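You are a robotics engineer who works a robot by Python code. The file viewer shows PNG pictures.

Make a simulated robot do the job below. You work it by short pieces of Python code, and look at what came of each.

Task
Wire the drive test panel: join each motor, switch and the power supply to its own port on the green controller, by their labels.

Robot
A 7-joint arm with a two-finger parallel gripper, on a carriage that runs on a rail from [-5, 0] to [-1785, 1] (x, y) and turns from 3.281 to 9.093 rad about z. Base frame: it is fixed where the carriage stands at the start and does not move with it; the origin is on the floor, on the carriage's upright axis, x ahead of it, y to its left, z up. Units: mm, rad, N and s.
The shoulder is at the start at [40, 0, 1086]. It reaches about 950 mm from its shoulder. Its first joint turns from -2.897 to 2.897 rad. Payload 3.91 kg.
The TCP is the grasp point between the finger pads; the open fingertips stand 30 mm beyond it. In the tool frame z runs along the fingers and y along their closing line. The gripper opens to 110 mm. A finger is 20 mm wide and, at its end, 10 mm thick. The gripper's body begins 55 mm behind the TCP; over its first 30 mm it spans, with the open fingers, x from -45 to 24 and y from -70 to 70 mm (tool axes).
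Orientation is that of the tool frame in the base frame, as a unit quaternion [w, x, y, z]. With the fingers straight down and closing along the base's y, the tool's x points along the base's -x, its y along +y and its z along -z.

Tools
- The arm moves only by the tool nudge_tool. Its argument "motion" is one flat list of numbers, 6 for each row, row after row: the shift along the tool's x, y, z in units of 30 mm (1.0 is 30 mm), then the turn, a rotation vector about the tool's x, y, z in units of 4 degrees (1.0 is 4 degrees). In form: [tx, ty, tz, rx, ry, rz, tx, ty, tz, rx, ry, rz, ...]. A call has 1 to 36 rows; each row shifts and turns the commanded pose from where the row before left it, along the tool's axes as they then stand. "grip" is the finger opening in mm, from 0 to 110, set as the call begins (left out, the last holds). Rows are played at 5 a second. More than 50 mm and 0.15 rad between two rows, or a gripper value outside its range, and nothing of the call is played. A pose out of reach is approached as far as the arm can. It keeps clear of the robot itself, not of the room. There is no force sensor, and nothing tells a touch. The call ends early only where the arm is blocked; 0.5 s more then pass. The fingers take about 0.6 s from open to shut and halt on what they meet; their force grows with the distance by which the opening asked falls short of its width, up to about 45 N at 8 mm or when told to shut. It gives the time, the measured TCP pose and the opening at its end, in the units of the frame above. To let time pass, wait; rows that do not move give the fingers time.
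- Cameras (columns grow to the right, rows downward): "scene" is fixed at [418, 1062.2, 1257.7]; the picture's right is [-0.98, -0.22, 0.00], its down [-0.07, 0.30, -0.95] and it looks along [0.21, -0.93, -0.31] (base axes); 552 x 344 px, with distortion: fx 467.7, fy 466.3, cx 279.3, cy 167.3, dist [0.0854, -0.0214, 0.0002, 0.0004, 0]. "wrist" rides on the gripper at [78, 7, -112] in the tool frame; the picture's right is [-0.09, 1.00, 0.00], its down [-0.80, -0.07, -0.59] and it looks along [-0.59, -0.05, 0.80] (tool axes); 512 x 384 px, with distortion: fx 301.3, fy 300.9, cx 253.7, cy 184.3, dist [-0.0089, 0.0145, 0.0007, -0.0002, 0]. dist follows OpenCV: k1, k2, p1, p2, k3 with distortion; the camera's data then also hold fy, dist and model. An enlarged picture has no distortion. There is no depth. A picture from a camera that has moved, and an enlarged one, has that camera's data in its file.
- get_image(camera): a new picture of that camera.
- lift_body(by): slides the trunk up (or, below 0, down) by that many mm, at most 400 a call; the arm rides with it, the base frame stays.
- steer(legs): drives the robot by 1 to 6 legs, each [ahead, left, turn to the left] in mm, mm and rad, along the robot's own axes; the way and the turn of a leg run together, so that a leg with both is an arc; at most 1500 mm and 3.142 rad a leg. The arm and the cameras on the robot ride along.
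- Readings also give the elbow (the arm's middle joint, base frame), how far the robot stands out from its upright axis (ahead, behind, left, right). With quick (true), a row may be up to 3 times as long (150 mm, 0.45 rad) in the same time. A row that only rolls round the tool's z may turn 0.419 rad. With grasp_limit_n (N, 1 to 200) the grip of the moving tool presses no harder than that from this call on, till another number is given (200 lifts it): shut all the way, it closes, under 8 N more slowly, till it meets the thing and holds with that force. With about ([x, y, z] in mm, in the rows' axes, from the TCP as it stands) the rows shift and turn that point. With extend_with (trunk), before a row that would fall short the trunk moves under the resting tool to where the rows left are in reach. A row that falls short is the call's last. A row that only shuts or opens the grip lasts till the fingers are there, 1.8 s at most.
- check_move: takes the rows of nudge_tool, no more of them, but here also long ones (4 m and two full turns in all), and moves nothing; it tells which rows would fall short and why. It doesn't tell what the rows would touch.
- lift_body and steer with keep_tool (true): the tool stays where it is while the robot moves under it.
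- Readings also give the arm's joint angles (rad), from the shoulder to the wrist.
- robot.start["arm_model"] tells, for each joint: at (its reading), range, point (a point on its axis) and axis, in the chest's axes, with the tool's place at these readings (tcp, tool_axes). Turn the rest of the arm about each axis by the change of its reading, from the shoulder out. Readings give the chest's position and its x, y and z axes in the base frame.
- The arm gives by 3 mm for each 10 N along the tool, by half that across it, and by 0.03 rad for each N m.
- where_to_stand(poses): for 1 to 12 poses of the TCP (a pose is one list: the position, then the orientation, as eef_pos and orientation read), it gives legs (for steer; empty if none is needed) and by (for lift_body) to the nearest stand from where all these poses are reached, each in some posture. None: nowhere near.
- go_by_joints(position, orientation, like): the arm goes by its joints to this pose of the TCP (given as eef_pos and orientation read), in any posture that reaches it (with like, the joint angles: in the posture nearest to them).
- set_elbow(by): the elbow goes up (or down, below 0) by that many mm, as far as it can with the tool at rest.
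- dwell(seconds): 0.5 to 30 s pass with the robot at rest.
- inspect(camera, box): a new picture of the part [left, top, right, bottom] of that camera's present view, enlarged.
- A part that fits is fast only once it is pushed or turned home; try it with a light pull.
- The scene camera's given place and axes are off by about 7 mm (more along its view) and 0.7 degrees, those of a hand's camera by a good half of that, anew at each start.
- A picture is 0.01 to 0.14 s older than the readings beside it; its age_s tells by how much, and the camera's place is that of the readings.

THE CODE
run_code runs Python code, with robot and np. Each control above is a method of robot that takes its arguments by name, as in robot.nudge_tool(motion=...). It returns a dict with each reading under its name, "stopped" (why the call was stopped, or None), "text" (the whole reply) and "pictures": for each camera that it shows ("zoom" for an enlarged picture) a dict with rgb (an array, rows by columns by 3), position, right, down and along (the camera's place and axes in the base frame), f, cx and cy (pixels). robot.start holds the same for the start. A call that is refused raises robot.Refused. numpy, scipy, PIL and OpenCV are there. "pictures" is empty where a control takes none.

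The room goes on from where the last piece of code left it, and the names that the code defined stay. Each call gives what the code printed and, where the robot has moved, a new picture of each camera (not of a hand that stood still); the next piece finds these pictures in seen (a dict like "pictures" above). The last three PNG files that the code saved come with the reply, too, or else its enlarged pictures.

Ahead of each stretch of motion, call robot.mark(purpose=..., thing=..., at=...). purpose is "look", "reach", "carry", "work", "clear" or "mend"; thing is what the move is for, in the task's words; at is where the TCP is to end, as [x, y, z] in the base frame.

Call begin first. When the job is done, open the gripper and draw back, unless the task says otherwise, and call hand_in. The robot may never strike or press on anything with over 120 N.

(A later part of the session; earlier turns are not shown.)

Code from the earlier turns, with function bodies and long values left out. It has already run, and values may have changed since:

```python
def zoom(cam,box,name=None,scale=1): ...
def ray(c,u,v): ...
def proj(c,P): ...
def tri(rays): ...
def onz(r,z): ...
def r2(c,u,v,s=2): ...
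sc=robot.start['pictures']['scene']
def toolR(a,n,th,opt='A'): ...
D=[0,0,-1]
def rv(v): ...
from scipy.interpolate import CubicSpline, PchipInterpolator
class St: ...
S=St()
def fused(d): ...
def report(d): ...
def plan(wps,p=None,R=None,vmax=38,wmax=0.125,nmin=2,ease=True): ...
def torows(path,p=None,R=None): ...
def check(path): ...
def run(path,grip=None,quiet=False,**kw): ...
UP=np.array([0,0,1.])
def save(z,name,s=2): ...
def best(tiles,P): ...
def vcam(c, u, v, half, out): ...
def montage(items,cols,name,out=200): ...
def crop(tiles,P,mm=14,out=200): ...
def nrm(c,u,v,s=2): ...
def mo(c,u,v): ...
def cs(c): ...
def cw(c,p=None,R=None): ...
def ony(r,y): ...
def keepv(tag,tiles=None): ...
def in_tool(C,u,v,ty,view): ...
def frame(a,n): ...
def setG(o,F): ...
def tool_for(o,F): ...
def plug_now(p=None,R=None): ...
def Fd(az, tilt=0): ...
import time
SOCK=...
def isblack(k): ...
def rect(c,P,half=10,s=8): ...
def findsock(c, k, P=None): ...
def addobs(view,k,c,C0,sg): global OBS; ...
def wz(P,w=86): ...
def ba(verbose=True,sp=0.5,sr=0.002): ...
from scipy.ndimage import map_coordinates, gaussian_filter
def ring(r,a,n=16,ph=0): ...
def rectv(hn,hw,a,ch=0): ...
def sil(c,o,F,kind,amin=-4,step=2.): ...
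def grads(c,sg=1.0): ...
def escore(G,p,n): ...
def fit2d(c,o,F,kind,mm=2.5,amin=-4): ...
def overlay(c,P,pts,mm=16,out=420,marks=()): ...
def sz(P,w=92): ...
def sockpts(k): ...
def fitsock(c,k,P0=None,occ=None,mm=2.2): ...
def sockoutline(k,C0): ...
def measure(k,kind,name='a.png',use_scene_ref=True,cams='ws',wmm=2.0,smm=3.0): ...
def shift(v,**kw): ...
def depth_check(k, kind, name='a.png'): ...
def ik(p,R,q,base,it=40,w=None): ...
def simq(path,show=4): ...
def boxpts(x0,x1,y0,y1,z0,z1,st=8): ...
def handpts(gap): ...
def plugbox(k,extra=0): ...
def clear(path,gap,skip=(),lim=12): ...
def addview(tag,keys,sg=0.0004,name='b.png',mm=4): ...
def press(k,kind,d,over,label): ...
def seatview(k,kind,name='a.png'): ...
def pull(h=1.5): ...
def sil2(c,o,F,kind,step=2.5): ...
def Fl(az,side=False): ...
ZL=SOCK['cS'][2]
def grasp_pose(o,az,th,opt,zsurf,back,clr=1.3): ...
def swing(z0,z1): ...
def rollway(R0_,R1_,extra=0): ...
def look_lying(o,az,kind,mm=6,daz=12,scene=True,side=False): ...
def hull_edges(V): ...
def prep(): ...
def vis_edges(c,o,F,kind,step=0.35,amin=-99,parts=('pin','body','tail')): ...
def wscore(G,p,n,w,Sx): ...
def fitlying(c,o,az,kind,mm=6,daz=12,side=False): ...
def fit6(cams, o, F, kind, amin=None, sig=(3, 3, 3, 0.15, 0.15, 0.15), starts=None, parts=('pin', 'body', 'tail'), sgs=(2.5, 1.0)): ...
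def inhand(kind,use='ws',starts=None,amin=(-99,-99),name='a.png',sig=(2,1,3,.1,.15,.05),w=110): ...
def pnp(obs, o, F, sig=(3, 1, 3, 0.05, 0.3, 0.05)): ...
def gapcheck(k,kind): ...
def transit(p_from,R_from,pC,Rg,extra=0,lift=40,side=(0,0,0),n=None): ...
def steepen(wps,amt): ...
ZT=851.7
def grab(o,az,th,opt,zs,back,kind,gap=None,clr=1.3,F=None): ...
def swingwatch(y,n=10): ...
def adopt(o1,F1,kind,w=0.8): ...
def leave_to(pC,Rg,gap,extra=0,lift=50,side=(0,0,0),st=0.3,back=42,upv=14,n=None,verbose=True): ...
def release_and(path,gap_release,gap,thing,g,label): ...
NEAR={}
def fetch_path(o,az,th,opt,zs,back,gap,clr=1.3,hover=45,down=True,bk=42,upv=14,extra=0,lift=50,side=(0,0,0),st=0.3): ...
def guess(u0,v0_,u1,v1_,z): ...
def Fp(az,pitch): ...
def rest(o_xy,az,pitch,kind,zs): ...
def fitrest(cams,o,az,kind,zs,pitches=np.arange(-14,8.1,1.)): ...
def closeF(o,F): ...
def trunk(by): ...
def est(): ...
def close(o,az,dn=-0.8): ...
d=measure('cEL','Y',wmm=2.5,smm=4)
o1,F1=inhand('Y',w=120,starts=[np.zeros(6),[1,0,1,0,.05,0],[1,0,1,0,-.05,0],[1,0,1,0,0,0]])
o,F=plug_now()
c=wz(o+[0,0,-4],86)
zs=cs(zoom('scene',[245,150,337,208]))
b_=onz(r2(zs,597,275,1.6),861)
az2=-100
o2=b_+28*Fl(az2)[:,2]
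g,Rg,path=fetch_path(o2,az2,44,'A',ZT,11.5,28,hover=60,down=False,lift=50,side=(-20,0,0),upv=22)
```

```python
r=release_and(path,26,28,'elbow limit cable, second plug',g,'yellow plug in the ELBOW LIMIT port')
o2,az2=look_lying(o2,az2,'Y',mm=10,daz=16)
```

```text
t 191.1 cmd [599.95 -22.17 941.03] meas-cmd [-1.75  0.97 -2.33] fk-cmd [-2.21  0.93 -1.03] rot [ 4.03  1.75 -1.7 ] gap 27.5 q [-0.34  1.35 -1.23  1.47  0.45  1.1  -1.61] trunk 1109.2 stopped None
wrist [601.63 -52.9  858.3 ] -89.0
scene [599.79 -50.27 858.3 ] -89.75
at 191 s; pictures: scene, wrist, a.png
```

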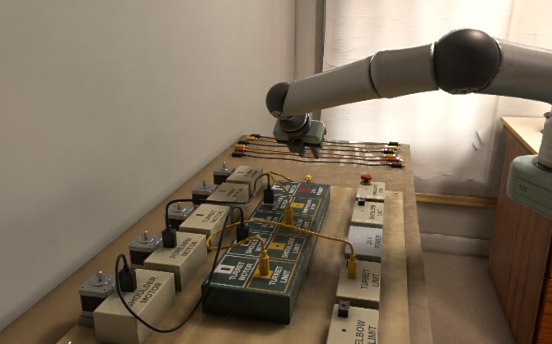

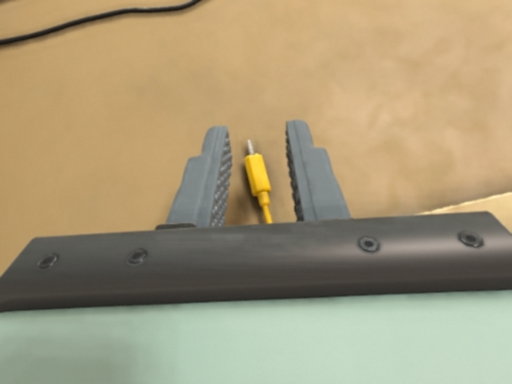

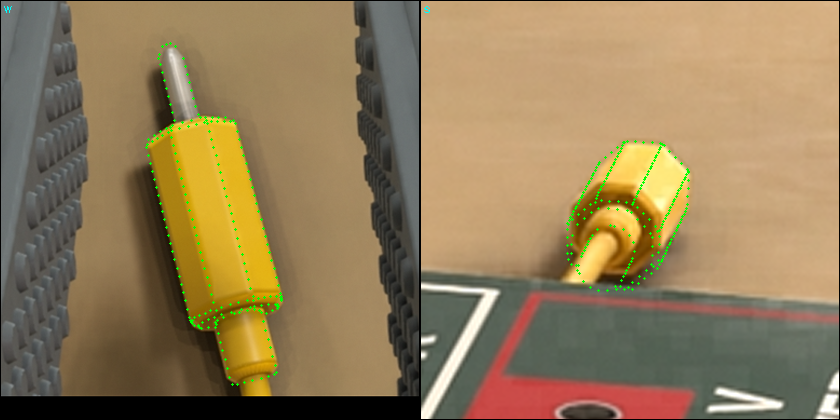

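```python
os_,azs,pt,_=fitrest([sz(o2-10*Fl(az2)[:,2])],np.array([599.8,-51,858.3]),az2,'Y',ZT,np.arange(-9,1.1,1))
o2,az2,pt,F2=fitrest([wz(o2-10*Fl(az2)[:,2],100)],o2,az2,'Y',ZT,[pt])
g,Rg=grasp_pose(o2,az2,40-pt,'A',ZT,11.5,1.2-pt*0.15);print(clear([(g,Rg)],26,lim=25))
r=run(plan([(g+[0,0,24],Rg),(g,Rg)],vmax=18),grip=26)
o2,az2,pt,F2=fitrest([wz(o2-5*Fl(az2)[:,2],120)],o2,az2,'Y',ZT,[pt])
zs=sz(o2-10*Fl(az2)[:,2]);save(zs,'b.png',1.2)
```

```text
pitch score [(np.float64(-7.0), 1.16), (np.float64(-6.0), 1.16), (np.float64(-8.0), 1.15), (np.float64(-9.0), 1.13), (np.float64(-5.0), 1.13), (np.float64(-4.0), 1.08)]
[599.63 -48.76 858.09] -88.47965941345167 -7.0
pitch score [(np.float64(-7.0), 1.12)]
[601.61 -52.41 858.09] -88.95553297694512 -7.0
{('finger', 'table'): (2.7, 0)}
t 192.4 cmd [601.02 -20.46 882.71] meas-cmd [-2.02  1.26  0.19] fk-cmd [-0.32  0.35 -0.29] rot [ 1.85 -2.97  1.19] gap 25.7 q [-0.36  1.35 -1.14  1.58  0.5   0.83 -1.73] trunk 1106.4 stopped None
pitch score [(np.float64(-7.0), 1.13)]
[600.8  -52.09 858.09] -89.2787272107039 -7.0
at 192 s; pictures: scene, wrist, a.png, b.png
```

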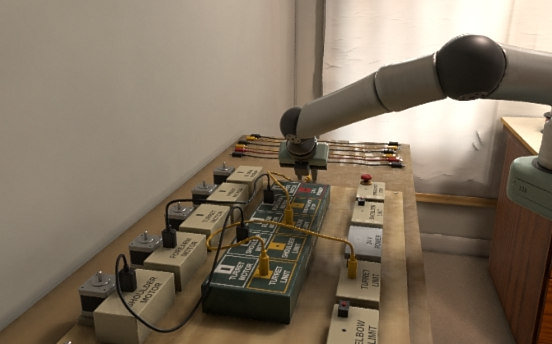

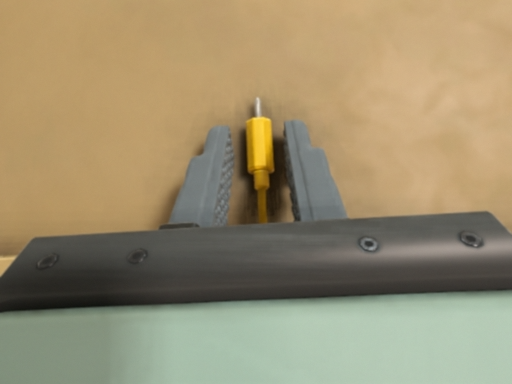

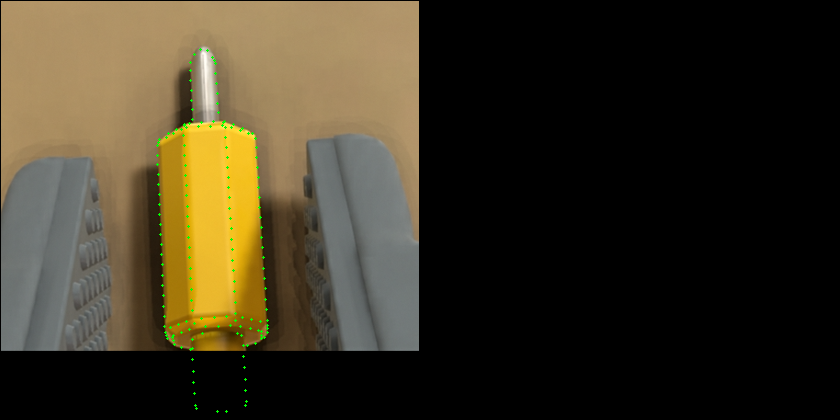

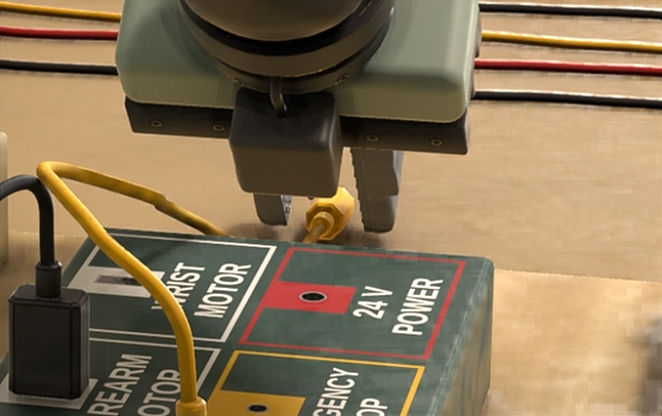

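```python
closeF(o2,F2)
t=SOCK['sEL']
wps=[tool_for((600,-48,900),Fd(271,80)),tool_for((570,40,1050),Fd(255,55)),tool_for((525,260,1140),Fd(215,18)),tool_for((490,500,1095),Fd(188,0)),tool_for((462,600,1000),Fd(180,0)),tool_for(t+[0,0,45],Fd(180))]
path=plan(wps,vmax=34);print(len(path),check(path),clear(path+[tool_for(t,Fd(180))],12))
robot.mark(purpose='carry',thing='elbow limit cable, second plug, to the ELBOW LIMIT switch',at=list(tool_for(t,Fd(180))[0]))
r=run(path)
o1,F1=inhand('Y',w=120,starts=[np.zeros(6),[0,0,0,0,.05,0],[0,0,0,0,-.05,0],[0,0,-2,0,0,0]]);print(F1[:,2])
```

```text
t 192.9 cmd [601.02 -20.46 882.71] meas-cmd [-2.12  1.26  0.09] fk-cmd [-0.19 -0.8  -0.27] rot [ 1.85 -2.97  1.19] gap 11.8 q [-0.36  1.35 -1.14  1.58  0.5   0.83 -1.73] trunk 1106.4 stopped None
30 every row is in reach {('finger', 'sEL'): (4.7, 30), ('finger', 'swsEL'): (9.4, 30)}
t 199.3 cmd [430.4  577.95 970.84] meas-cmd [-0.9   0.95 -0.54] fk-cmd [-0.1   0.45 -0.16] rot [-0.68  2.13  1.88] gap 11.8 q [-1.3   1.48 -1.52  1.38  1.14  0.92  0.54] trunk 1104.5 stopped None
shift [-0.65 -0.09  0.44] turn deg [-0.    1.94 -0.87]
[-0.03 -0.   -1.  ]
at 199 s; pictures: scene, wrist, a.png
```

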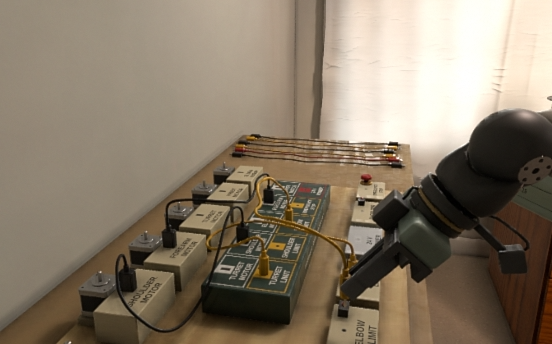

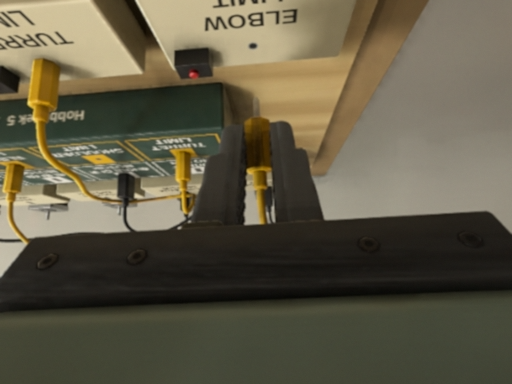

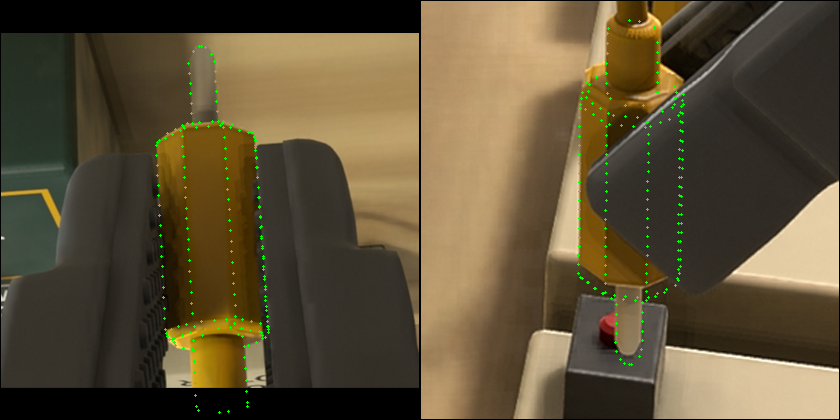

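```python
o,F=plug_now();Fn=F@rv([0,np.radians(1.3),0]);setG(o-10*F[:,2]+10*Fn[:,2]-0.4*F[:,0],Fn)
r=run(plan([tool_for(t+[0,0,13.3+3.5],Fd(180))],vmax=12))
d=measure('sEL','Y',smm=4)
zs=cs(zoom('scene',[200,160,380,310]));save(zs,'b.png',1.8)
```

```text
t 200.4 cmd [429.45 577.95 942.15] meas-cmd [-0.25  0.15 -0.85] fk-cmd [ 0.43 -1.58  0.33] rot [3.04 5.85 3.28] gap 11.8 q [-1.31  1.55 -1.51  1.4   1.2   0.88  0.55] trunk 1110.2 stopped None
w plug shift mm [-0.03 -0.  ] socket shift mm [ 1.15 -0.77]
s plug shift mm [ 0.49 -1.52] socket shift mm [-0.02  0.02]
tip - socket [-0.36 -1.23  4.45] correction [-0.36 -1.23  0.95] resid [-0.01  0.03  0.    0.05]
at 200 s; pictures: scene, wrist, a.png, b.png
```

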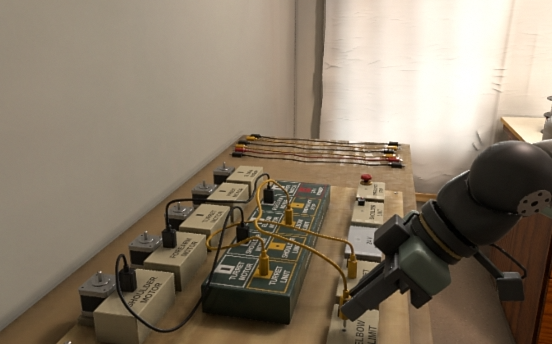

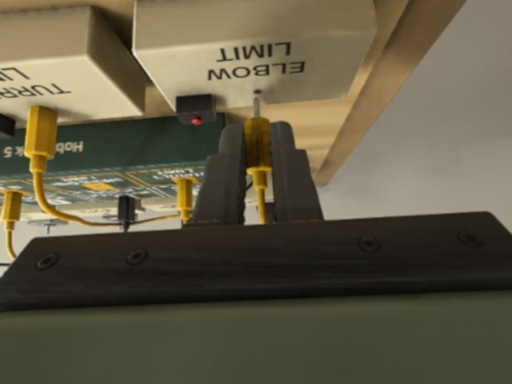

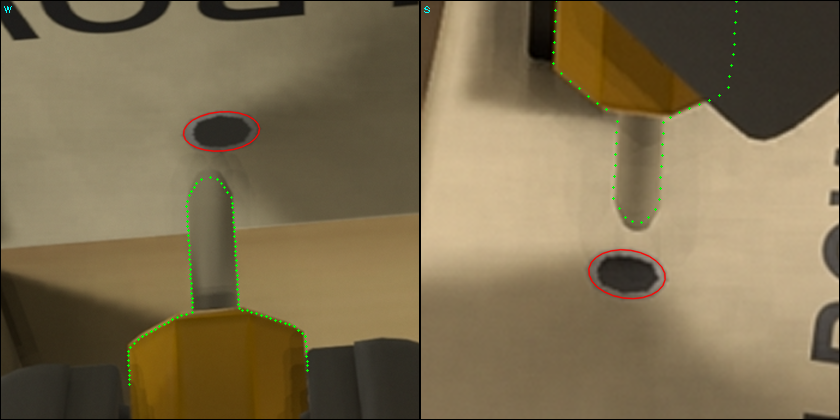

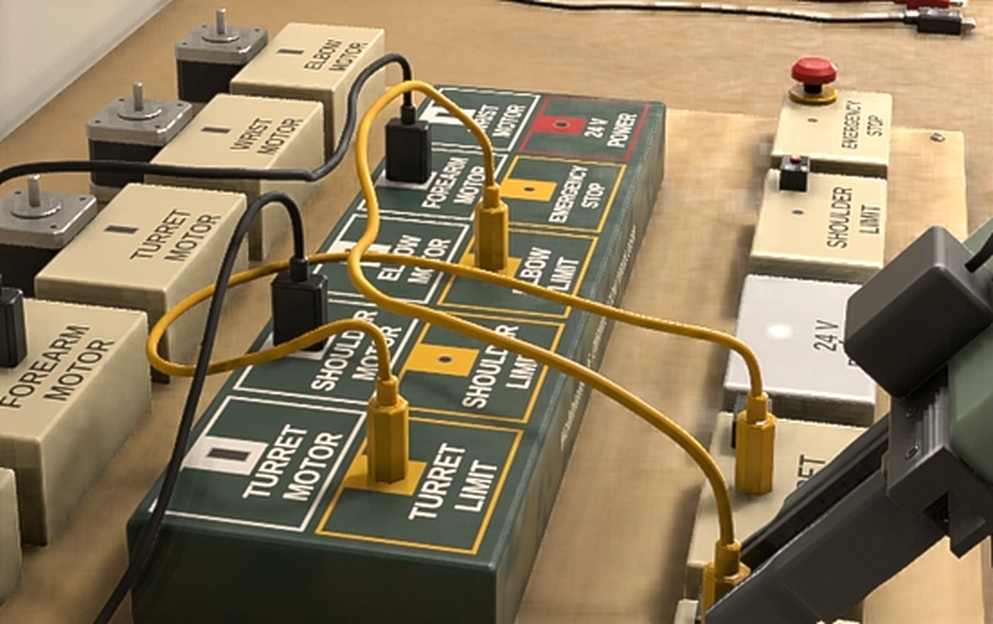

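```python
r=press('sEL','Y',d,6.5,'press the yellow plug home in the ELBOW LIMIT switch')
seatview('sEL','Y')
```

```text
t 202.3 cmd [429.81 579.17 917.9 ] meas-cmd [-0.01 -0.27  4.7 ] fk-cmd [-1.07 -1.06  5.66] rot [-0.   -9.36  0.  ] gap 11.8 q [-1.31  1.58 -1.5   1.39  1.19  0.85  0.58] trunk 1110.0 stopped None
gap to lid by scene 7.8
at 202 s; pictures: scene, wrist, a.png
```

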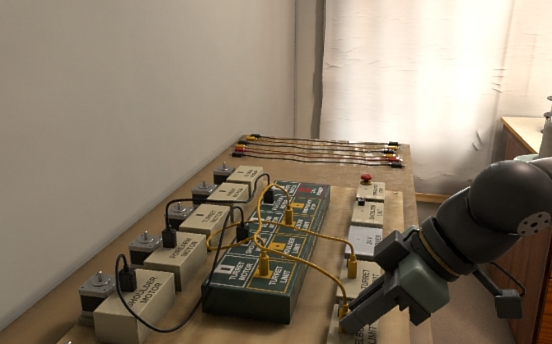

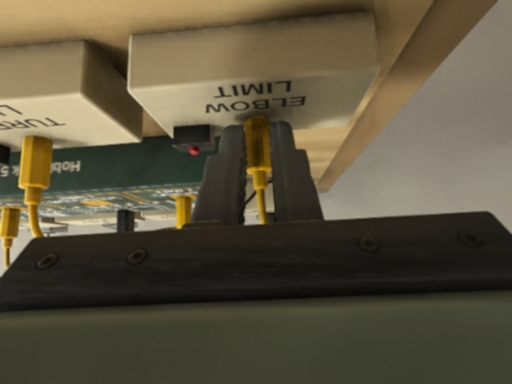

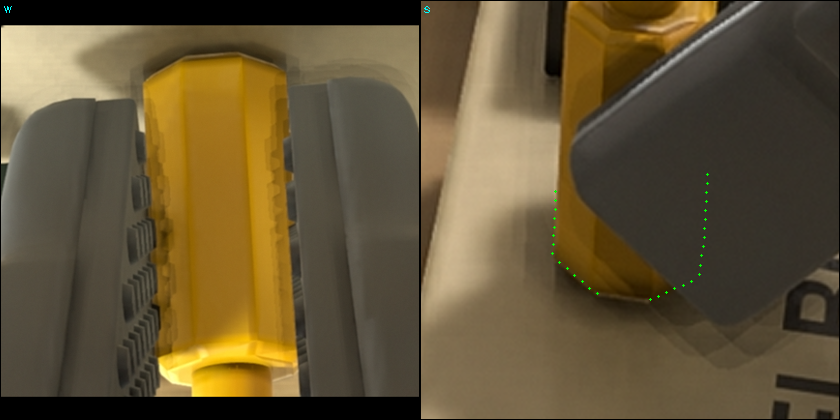

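```python
def gapcheck(k,kind):
    P=SOCK[k]+[0,0,5];F=plug_now()[1];c=sz(P)
    p,n,X,part=sil(c,SOCK[k],F,kind,-8);m=~part;G=grads(c);kk=c['f']/((P-c['position'])@c['along'])
    hs=np.arange(-1.0,4,0.1);J=proj(c,SOCK[k]+UP)[0]-proj(c,SOCK[k])[0]
    Sx=np.array([h*J+[du*kk,0] for h in hs for du in np.arange(-.6,.61,.2)]);j=escore(G,p[m][None]+Sx[:,None],n[m][None]).mean(1).argmax()
    return round(float(hs[j//7]),1)
def seatview(k,kind,name='a.png'):
    P=SOCK[k]+[0,0,5];F=plug_now()[1];items=[];print('gap',gapcheck(k,kind))
    for cam in 'ws':
        c=wz(P) if cam=='w' else sz(P);p,n,X,part=sil(c,SOCK[k],F,kind,-8)
        items.append((cam,overlay(c,P,p[~part] if cam=='s' else np.zeros((0,2)),mm=19,out=340)))
    montage(items,2,name,340)
r=pull(1.7);seatview('sEL','Y')
plugbox('sEL',10)
o2,az2=NEAR['B3'];o2=o2+[1,0,0];g,Rg=grasp_pose(o2,az2,37,'A',ZT,11.5,1.2)
pA=S.p-42*S.R[:,2]+[0,0,25]
path=plan([(pA,S.R),(np.array([470,440,1100.]),toolR(D,(-1,0,0),3,'A'))],vmax=36);print(check(path),clear(path,21))
r=release_and(path,21,21,'black cable for the TURRET MOTOR, near plug',g,'yellow plug in the ELBOW LIMIT switch')
vc=keepv('cables');zw=cw(zoom('wrist',[130,60,390,240]));save(zw,'b.png',2)
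zs=cs(zoom('scene',[180,160,350,290]));save(zs,'c.png',2)
```

```text
t 202.9 cmd [429.81 579.17 926.1 ] meas-cmd [ 0.39 -0.07 -3.2 ] fk-cmd [-0.06 -0.32 -2.55] rot [-4.91  3.28 -3.99] gap 11.8 q [-1.31  1.58 -1.5   1.38  1.19  0.86  0.58] trunk 1109.0 stopped None
gap -0.2
every row is in reach {('finger', 'plugsEL'): (2.4, 0)}
t 206.1 cmd [ 470.  440. 1100.] meas-cmd [ 0.   0.  -0.5] fk-cmd [ 0.78 -1.76 -0.63] rot [3.95 2.37 2.1 ] gap 21.0 q [-0.96  1.05 -1.42  1.33  1.03  1.51  0.17] trunk 1105.6 stopped None
at 206 s; pictures: scene, wrist, a.png, b.png, c.png
```

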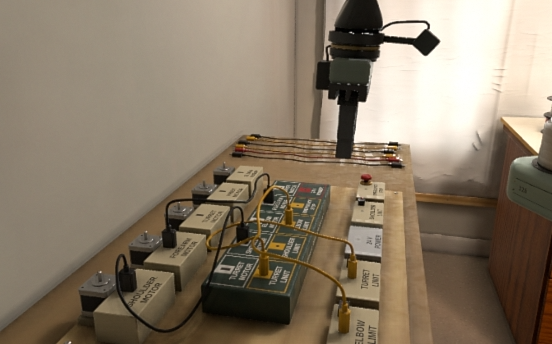

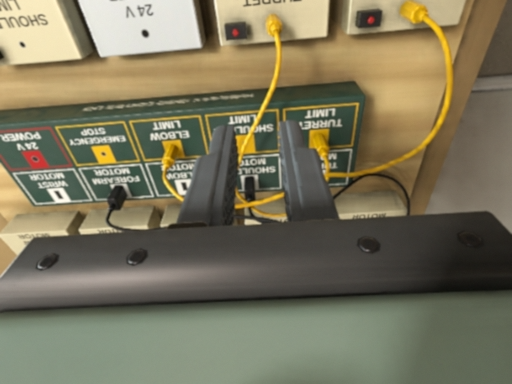

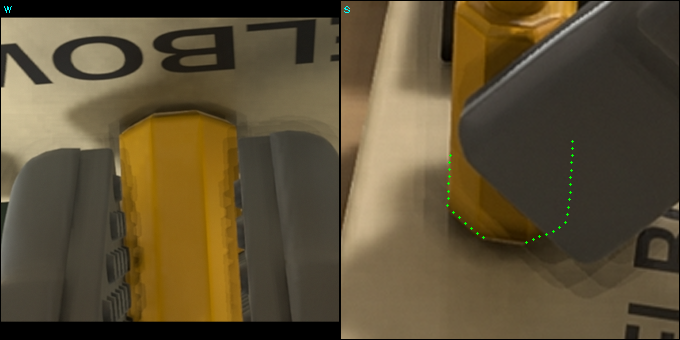

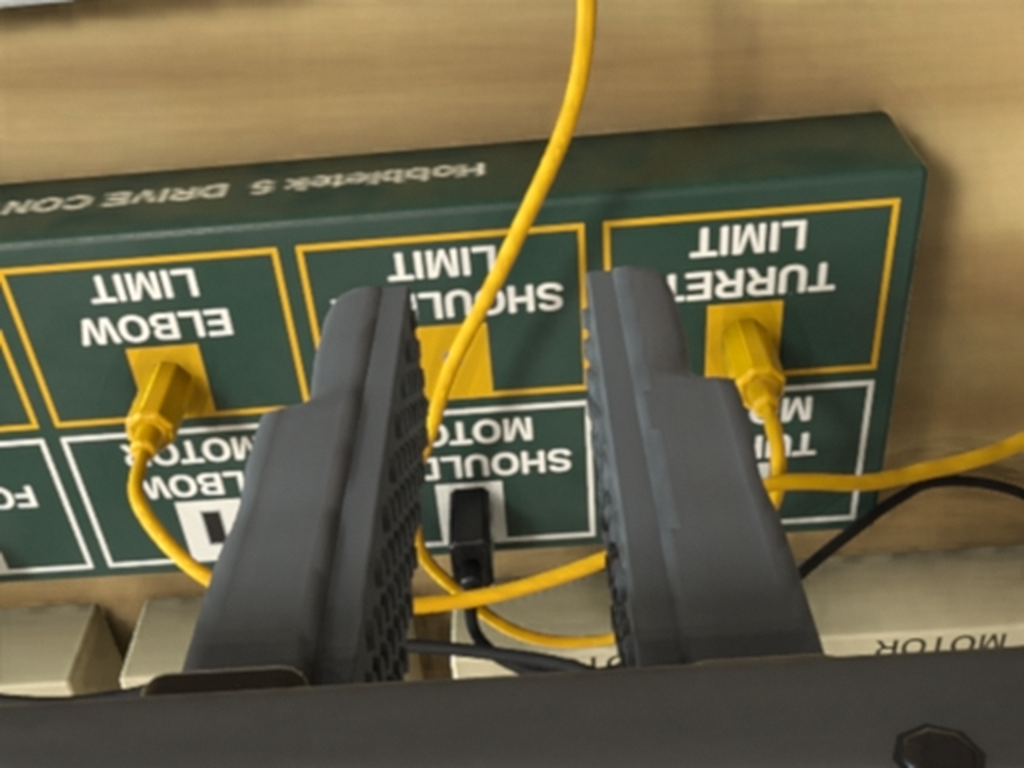

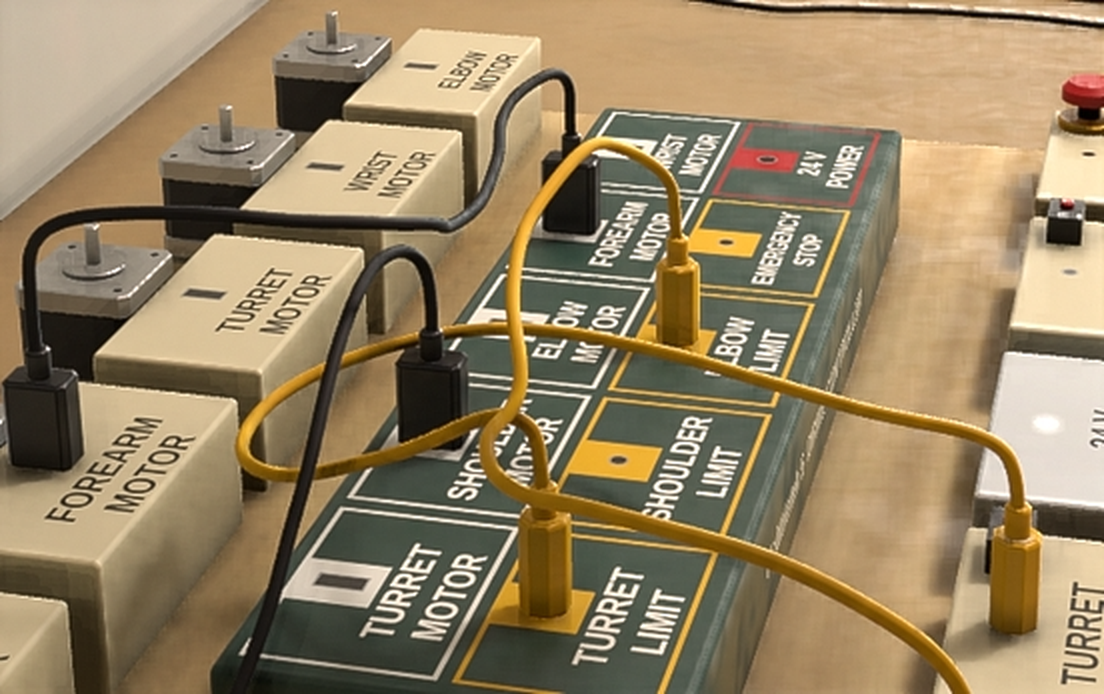

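```python
def dens(pts,n=200):
    pts=np.array(pts,float);s=np.r_[0,np.cumsum(np.linalg.norm(np.diff(pts,axis=0),axis=1))];return CubicSpline(s,pts)(np.linspace(0,s[-1],n))
def curve3d(cA,ptsA,cB,ptsB,sA=2,sB=2):
    RB=[r2(cB,u,v,sB) for u,v in dens(ptsB)]
    for u,v in ptsA:
        ra=r2(cA,u,v,sA);T_=[tri([ra,rb]) for rb in RB];e=np.array([t_[1][0] for t_ in T_])
        idx=[i for i in range(len(e)) if e[i]<1.5 and e[i]<=e[max(i-1,0)] and e[i]<=e[min(i+1,len(e)-1)]]
        print((u,v),[T_[i][0].round().tolist() for i in idx])
print('TL');curve3d(zw,[(590,10),(570,130),(520,230),(470,320),(440,390),(420,550),(450,590),(500,625),(570,640),(778,490),(775,440)],zs,[(1018,490),(1005,445),(950,425),(860,408),(760,378),(660,347),(560,330),(490,327),(400,340),(320,370),(260,410),(243,450),(290,474),(400,452),(490,415),(530,420),(543,480)])
print('EL');curve3d(zw,[(135,480),(160,545),(205,578),(420,605),(500,590),(600,560),(780,484),(870,483),(950,464),(1015,443)],zs,[(676,230),(668,180),(640,155),(595,145),(545,190),(516,260),(516,330),(521,385),(495,425),(490,465),(530,495),(640,522),(760,560),(880,620),(950,680)])
print('S');curve3d(zw,[(805,572),(870,515),(940,482),(1015,490)],zs,[(432,320),(420,265),(385,253),(350,300),(320,410),(290,530),(255,660),(245,690)])
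```

```text
TL
(590, 10) [[465.0, 459.0, 950.0]]
(570, 130) [[491.0, 454.0, 950.0]]
(520, 230) [[514.0, 441.0, 947.0]]
(470, 320) [[538.0, 427.0, 946.0]]
(440, 390) [[558.0, 417.0, 945.0]]
(420, 550) [[617.0, 404.0, 939.0], [670.0, 395.0, 878.0]]
(450, 590) [[636.0, 411.0, 937.0], [686.0, 404.0, 882.0]]
(500, 625) [[658.0, 425.0, 931.0], [688.0, 422.0, 901.0]]
(570, 640) [[668.0, 447.0, 930.0]]
(778, 490) [[566.0, 497.0, 986.0], [586.0, 503.0, 962.0]]
(775, 440) [[553.0, 496.0, 984.0], [571.0, 502.0, 959.0]]
EL
(135, 480) [[571.0, 335.0, 958.0], [634.0, 297.0, 871.0]]
(160, 545) [[581.0, 343.0, 974.0], [632.0, 315.0, 911.0]]
(205, 578) [[586.0, 355.0, 982.0], [622.0, 339.0, 941.0]]
(420, 605) [[580.0, 412.0, 1003.0], [595.0, 409.0, 987.0]]
(500, 590) [[569.0, 432.0, 1012.0], [596.0, 430.0, 982.0]]
(600, 560) [[556.0, 454.0, 1018.0], [592.0, 456.0, 978.0]]
(780, 484) [[538.0, 490.0, 1019.0], [578.0, 501.0, 969.0]]
(870, 483) [[535.0, 506.0, 1024.0], [575.0, 522.0, 974.0]]
(950, 464) [[532.0, 520.0, 1025.0], [574.0, 542.0, 971.0]]
(1015, 443) [[567.0, 556.0, 973.0]]
S
(805, 572) [[632.0, 517.0, 944.0]]
(870, 515) [[633.0, 542.0, 918.0]]
(940, 482) []
(1015, 490) [[622.0, 582.0, 925.0]]
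at 206 s; pictures: none, as the robot has not moved
```

```python
g,Rg,path=fetch_path(o2,az2,37,'A',ZT,12,32,clr=1.2,bk=0,upv=1,lift=10,st=0.2)
r=run(path,grip=32)
o2,az2=look_lying(o2,az2,'B',mm=3,daz=2,scene=False);print(S.R.T@(o2-S.p));e=est()
```

```text
22 every row is in reach {('finger', 'table'): (1.7, 21)}
t 210.8 cmd [ 405.14 -200.18  878.94] meas-cmd [-1.44 -0.12 -2.44] fk-cmd [-0.92 -0.47 -1.3 ] rot [ 0.89 -0.41 -2.46] gap 31.7 q [ 0.23  1.4  -1.09  1.53  0.53  1.57 -0.97] trunk 1109.2 stopped None
wrist [ 370.   -200.45  858.3 ] 180.0
[ 4.66  0.03 40.48]
eef,cam,fk - cmd [-1.44 -0.12 -2.44 -0.78  0.51 -1.44 -0.92 -0.47 -1.3 ] mean [-1.04 -0.03 -1.73]
at 211 s; pictures: scene, wrist, a.png
```

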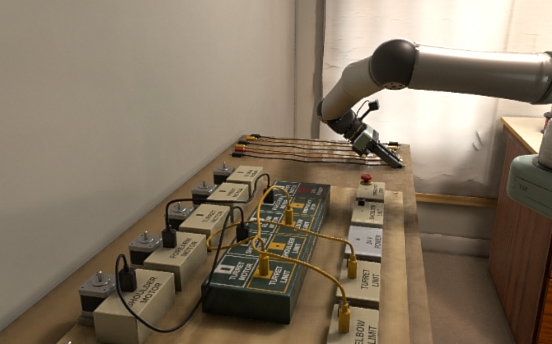

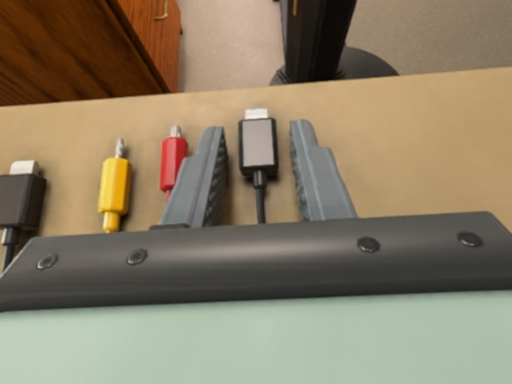

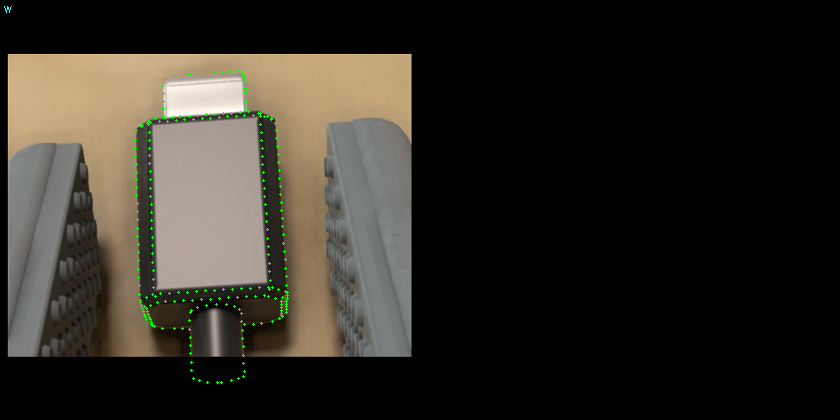

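```python
close(o2,az2,0.3)
wps=[tool_for((374,-200,900),Fd(180,88)),tool_for((440,-196,1050),Fd(180,45)),tool_for((528,-190,1185),Fd(180,0))]
path=plan(wps,vmax=26,ease=False)
path+=[tool_for((528,-190,z_),Fd(180)) for z_ in (1200,1211,1219,1226,1232,1237,1242,1247,1253,1261)]
w_=np.r_[np.arange(1,7)-.5,[6]*3,np.arange(6,0,-1)-.5];s_=np.cumsum(w_)/w_.sum()
path2=[tool_for((528,-190+365*s,1261+52*min(1,s*1.7)),Fd(180)) for s in s_]
print(len(path),check(path+path2))
robot.mark(purpose='carry',thing='turret motor cable, first plug, to the TURRET MOTOR port',at=list(tool_for(SOCK['cT'],Fd(270))[0]))
r=run(path+path2)
def swingwatch(y,n=9):
    out=[]
    for i in range(n):
        c=robot.get_image(camera='scene')['pictures']['scene'];g_=c['rgb'][100:132,265:345].astype(float).sum(2)
        row=g_[-4];u=265+np.argmin(row-gaussian_filter(row,3));out.append(round(ony(ray(cs(c),u,128),y)[0]));time.sleep(0.12)
    return out
print(swingwatch(175))
zs=sz((570,175,935),100);save(zs,'a.png',1)
```

```text
t 211.3 cmd [ 405.14 -200.18  878.94] meas-cmd [-1.44 -0.12 -2.44] fk-cmd [-0.92 -0.47 -1.3 ] rot [ 0.89 -0.41 -2.46] gap 19.1 q [ 0.23  1.4  -1.09  1.53  0.53  1.57 -0.97] trunk 1109.2 stopped None
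25 every row is in reach
t 219.0 cmd [ 507.66  120.78 1348.14] meas-cmd [-1.56 -0.48 -1.64] fk-cmd [-1.22 -0.29  0.14] rot [1.9  2.9  0.63] gap 19.1 q [-0.98  0.84 -2.13  1.71  1.07  1.33 -0.57] trunk 1107.0 stopped None
t 220.2 cmd [ 507.66  174.85 1348.14] meas-cmd [-0.86  0.95 -1.54] fk-cmd [-0.94  0.55  0.02] rot [1.9  2.9  0.63] gap 19.1 q [-1.03  0.89 -2.12  1.66  1.08  1.35 -0.45] trunk 1107.0 stopped None
[547, 513, 560, 610, 641, 633, 592, 543, 502]
at 222 s; pictures: scene, wrist, a.png
```

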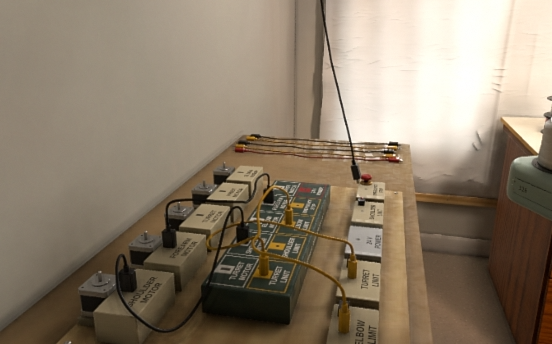

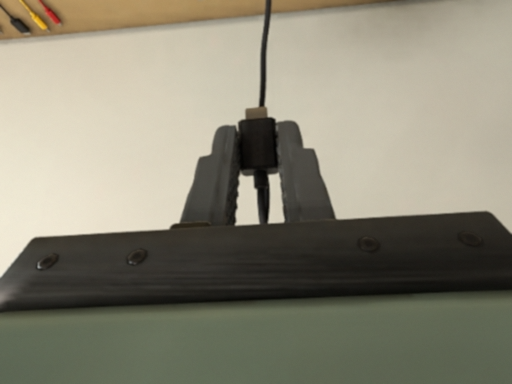

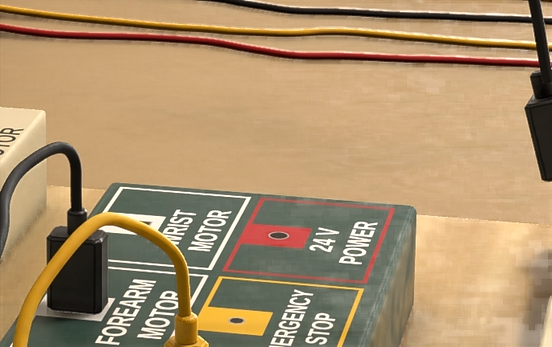

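```python
robot.dwell(seconds=18)
print(swingwatch(175,10))
zs=sz((570,175,935),100);save(zs,'a.png',1)
```

```text
[582, 584, 578, 564, 550, 541, 539, 543, 552, 564]
at 244 s; pictures: scene, wrist, a.png
```

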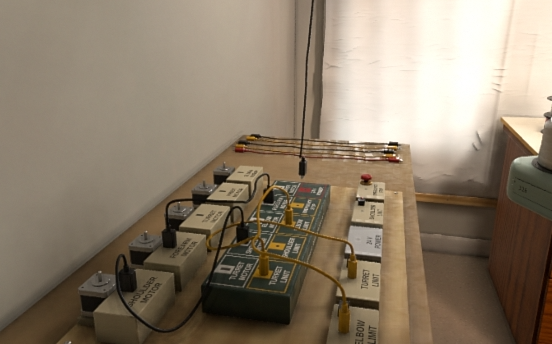

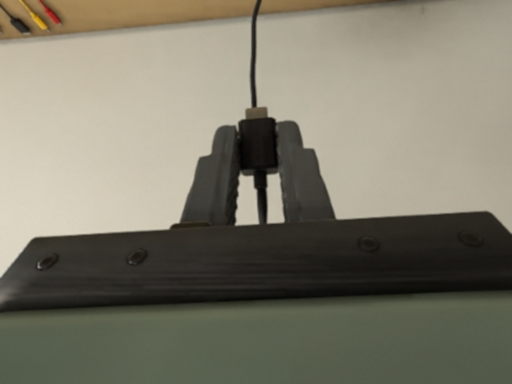

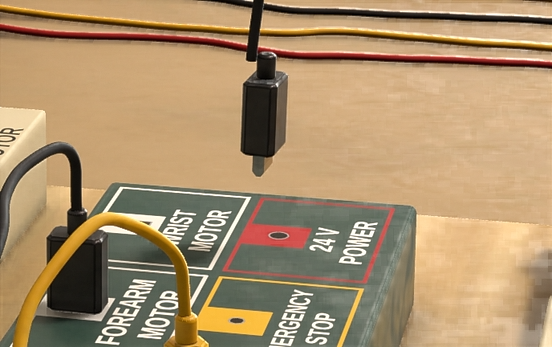

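```python
print(ony(ray(cs(zs),259,177),175))
t=SOCK['cT']
wps=[tool_for((530,185,1294),Fd(180)),tool_for((528,245,1236),Fd(180)),tool_for((530,370,1150),Fd(195)),tool_for((570,480,1070),Fd(240)),tool_for((604,522,1005),Fd(270))]
path=plan(wps,vmax=24);print(len(path),check(path))
r=run(path)
zs=cs(zoom('scene',[180,150,350,290]));save(zs,'c.png',2)
```

```text
[576.88 175.   932.9 ]
23 every row is in reach
t 253.1 cmd [ 604.15  501.66 1040.14] meas-cmd [-1.75 -0.06 -1.34] fk-cmd [-1.97 -0.87  0.05] rot [ 1.75  0.45 -1.34] gap 19.1 q [-0.55  1.22 -1.23  1.05  1.75  1.44 -1.57] trunk 1105.8 stopped None
at 253 s; pictures: scene, wrist, c.png
```

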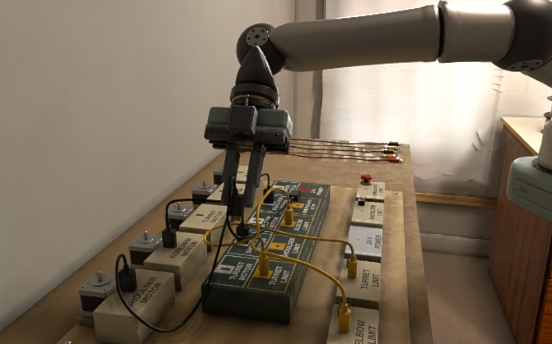

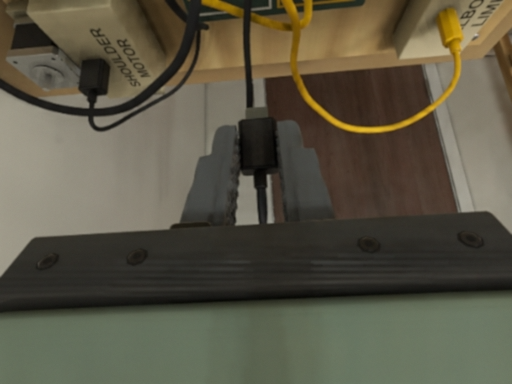

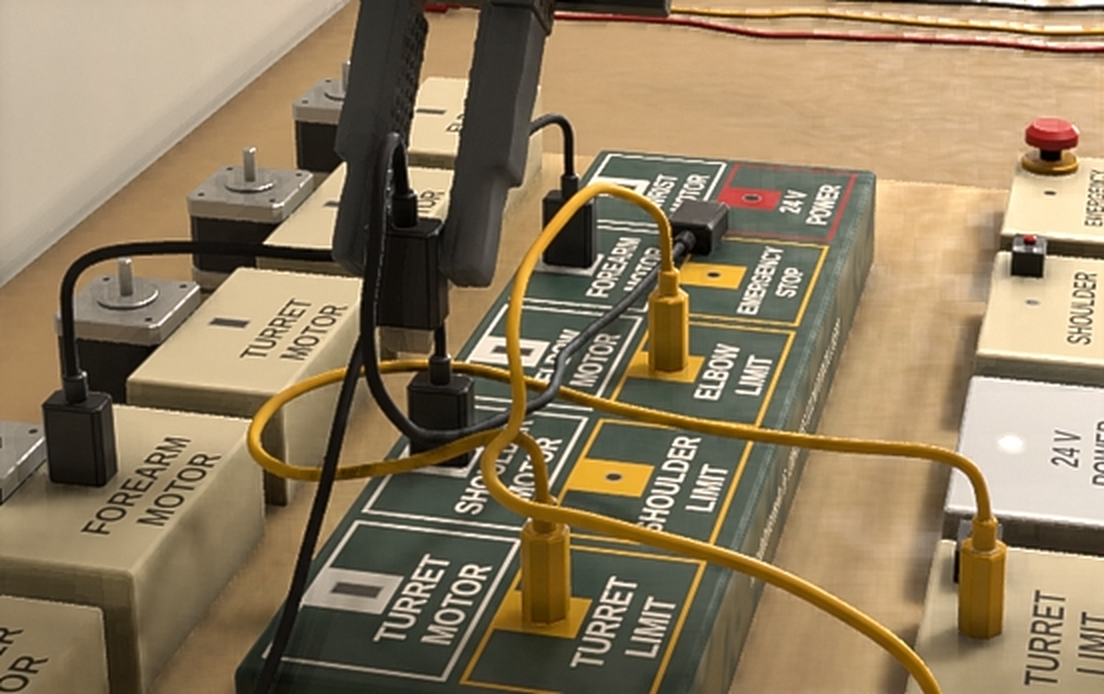

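```python
wps=[tool_for((650,520,1000),Fd(270)),tool_for((661,514,960),Fd(270)),tool_for((660,508,t[2]+22),Fd(270))]
path=plan(wps,vmax=18);print(len(path),check(path),clear(path,19,lim=15))
r=run(path)
zs=cs(zoom('scene',[160,170,310,300]));save(zs,'c.png',2)
```

```text
9 every row is in reach {}
t 255.4 cmd [660.15 487.66 964.42] meas-cmd [-0.35  0.24  0.28] fk-cmd [-0.05  0.87 -0.43] rot [ 1.75  0.45 -1.34] gap 19.1 q [-0.35  1.39 -1.17  0.78  1.81  1.37 -1.54] trunk 1107.5 stopped None
at 255 s; pictures: scene, wrist, c.png
```

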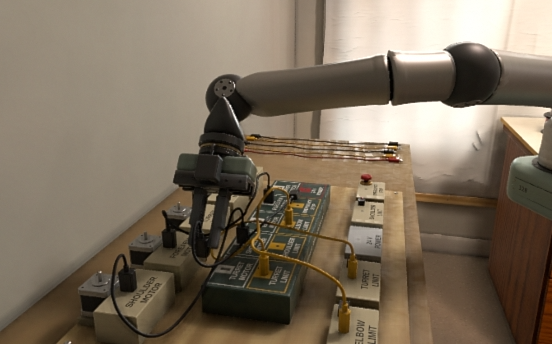

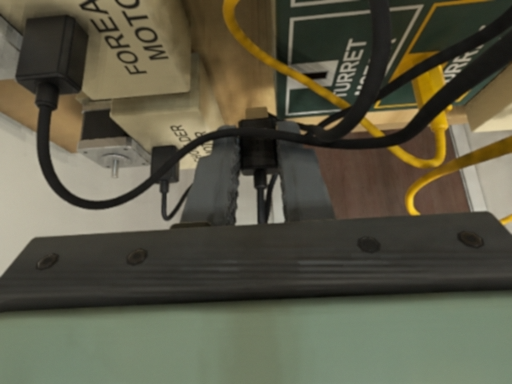

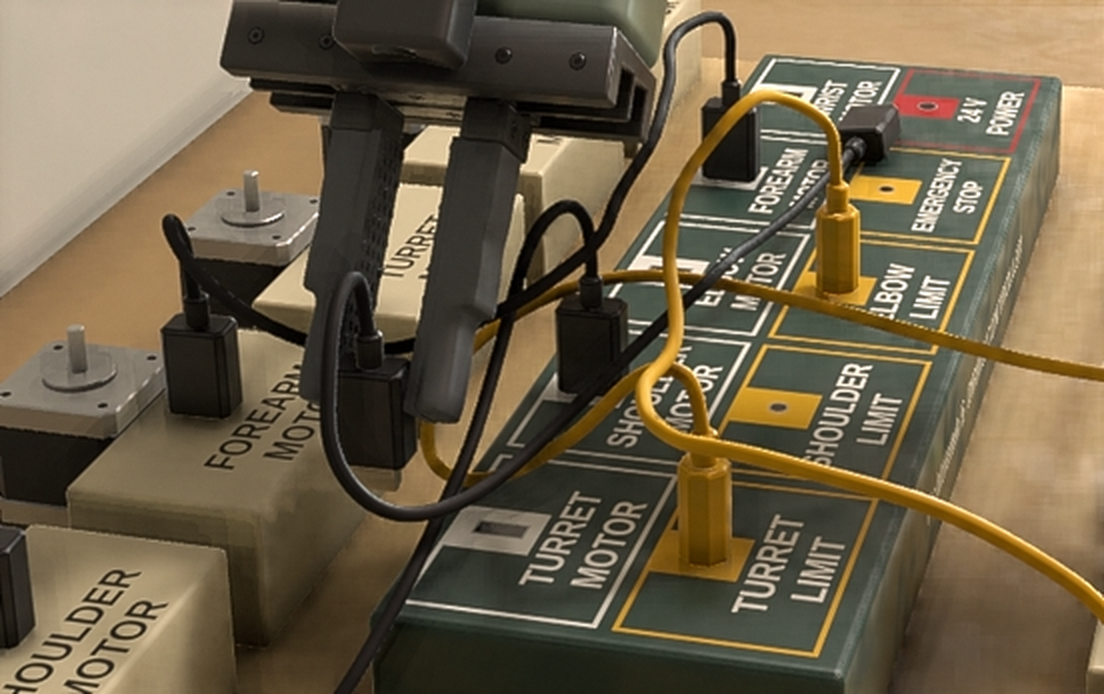

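```python
wps=[tool_for((640,506,t[2]+18),Fd(270)),tool_for(t+[0,0,14.5],Fd(270))]
r=run(plan(wps,vmax=10))
d=measure('cT','B',wmm=2,smm=4)
zs=cs(zoom('scene',[170,185,300,295]));save(zs,'c.png',1.6)
```

```text
t 257.6 cmd [627.83 481.85 956.92] meas-cmd [-0.93 -0.35  0.18] fk-cmd [-0.27  0.35  0.63] rot [ 1.75  0.45 -1.34] gap 19.1 q [-0.47  1.33 -1.16  1.02  1.8   1.37 -1.66] trunk 1107.4 stopped None
w plug shift mm [-0.02  0.19] socket shift mm [-1.11 -0.65]
s plug shift mm [0.24 0.17] socket shift mm [0.   0.02]
tip - socket [-0.82  1.04  5.48] correction [-0.82  1.04  0.48] resid [-0.18  0.06  0.18  0.05]
at 258 s; pictures: scene, wrist, a.png, c.png
```

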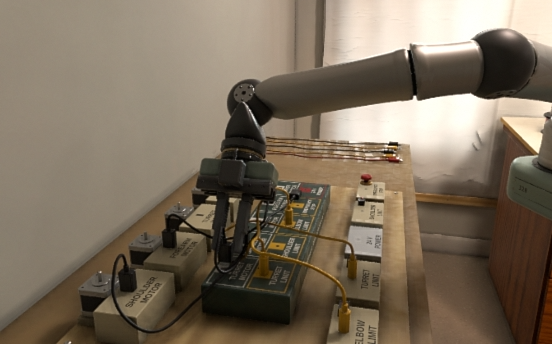

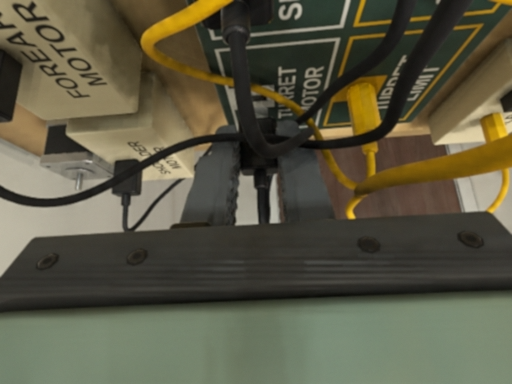

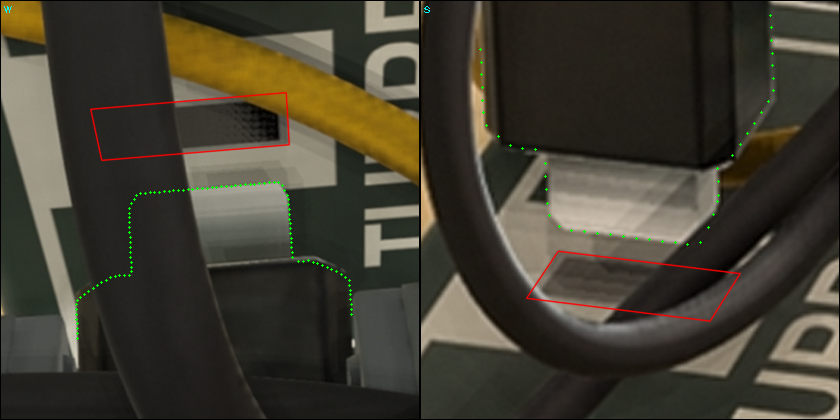

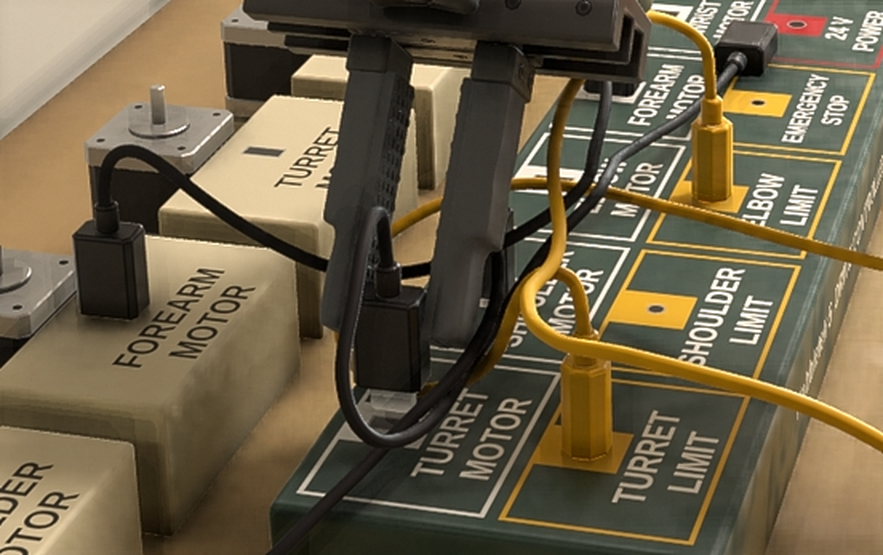

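```python
r=press('cT','B',d,6.8,'press the black plug home in the TURRET MOTOR port')
P=SOCK['cT']+[0,0,5];F=plug_now()[1];it=[]
for cam in 'ws':
    c=wz(P) if cam=='w' else sz(P);p,n,X,part=sil(c,SOCK['cT'],F,'B',-8);it.append((cam,overlay(c,P,p[~part] if cam=='s' else np.zeros((0,2)),mm=22,out=500)))
montage(it,2,'a.png',500);print(gapcheck('cT','B'))
```

```text
t 259.4 cmd [628.65 480.81 935.14] meas-cmd [-0.95 -0.91  6.26] fk-cmd [-0.45 -0.72  5.86] rot [13.83 -0.9   2.68] gap 19.1 q [-0.47  1.36 -1.15  1.02  1.83  1.36 -1.69] trunk 1105.6 stopped None
0.2
at 259 s; pictures: scene, wrist, a.png
```

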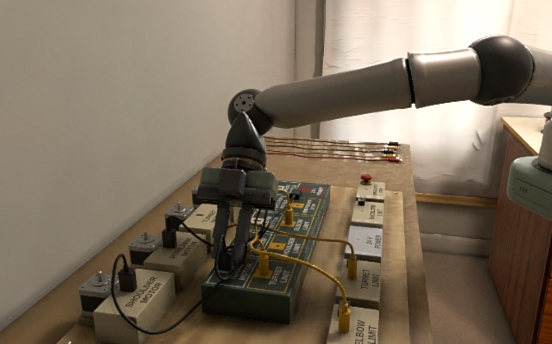

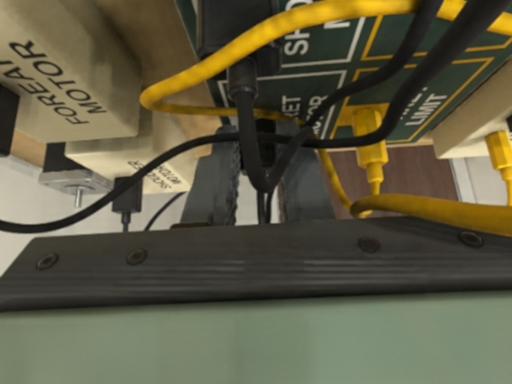

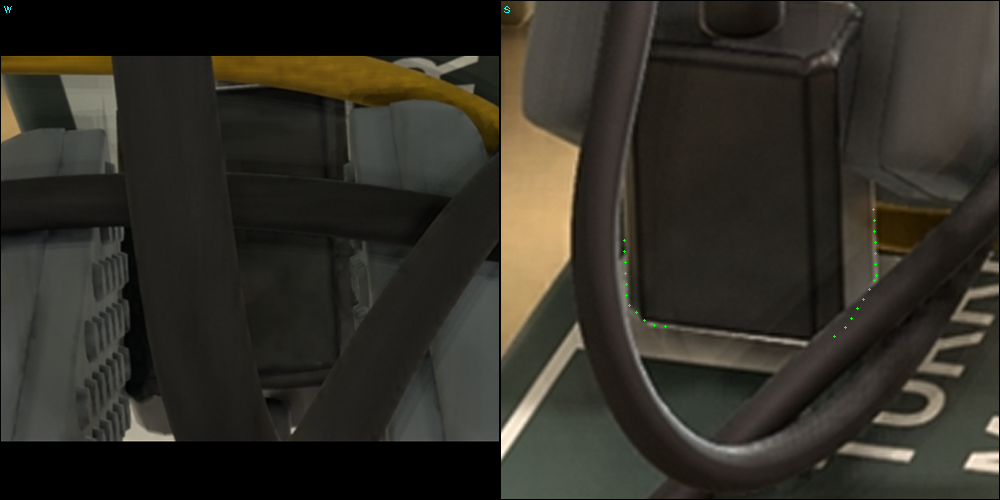

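```python
r=pull(1.7);print('gap',gapcheck('cT','B'))
plugbox('cT',10)
c=sz((582,215,914));o_=onz(ray(cs(sc),296.5,192.5),ZL+6.7);print(o_)
o2,az2,im=fitlying(c,[579,205,ZL+6.7],-102,'B',mm=6,daz=10);print(o2,az2)
o2,az2,pt,F2=fitrest([c],o2,az2,'B',ZL-0.3,np.arange(-12,4.1,1))
```

```text
t 260.0 cmd [628.65 480.81 943.64] meas-cmd [-0.95 -0.51 -2.04] fk-cmd [-0.01 -1.7  -2.73] rot [ 1.75 -2.23 -2.24] gap 19.1 q [-0.47  1.35 -1.15  1.02  1.82  1.36 -1.68] trunk 1104.7 stopped None
gap 0.1
[581.96 204.75 914.61]
[581.57 200.48 914.61] -92.25
pitch score [(np.float64(-1.0), 1.24), (np.float64(0.0), 1.2), (np.float64(-2.0), 1.2), (np.float64(1.0), 1.18), (np.float64(2.0), 1.16), (np.float64(3.0), 1.15)]
[581.72 201.17 914.29] -91.71596780902115 -1.0
at 260 s; pictures: scene, wrist, a.png
```

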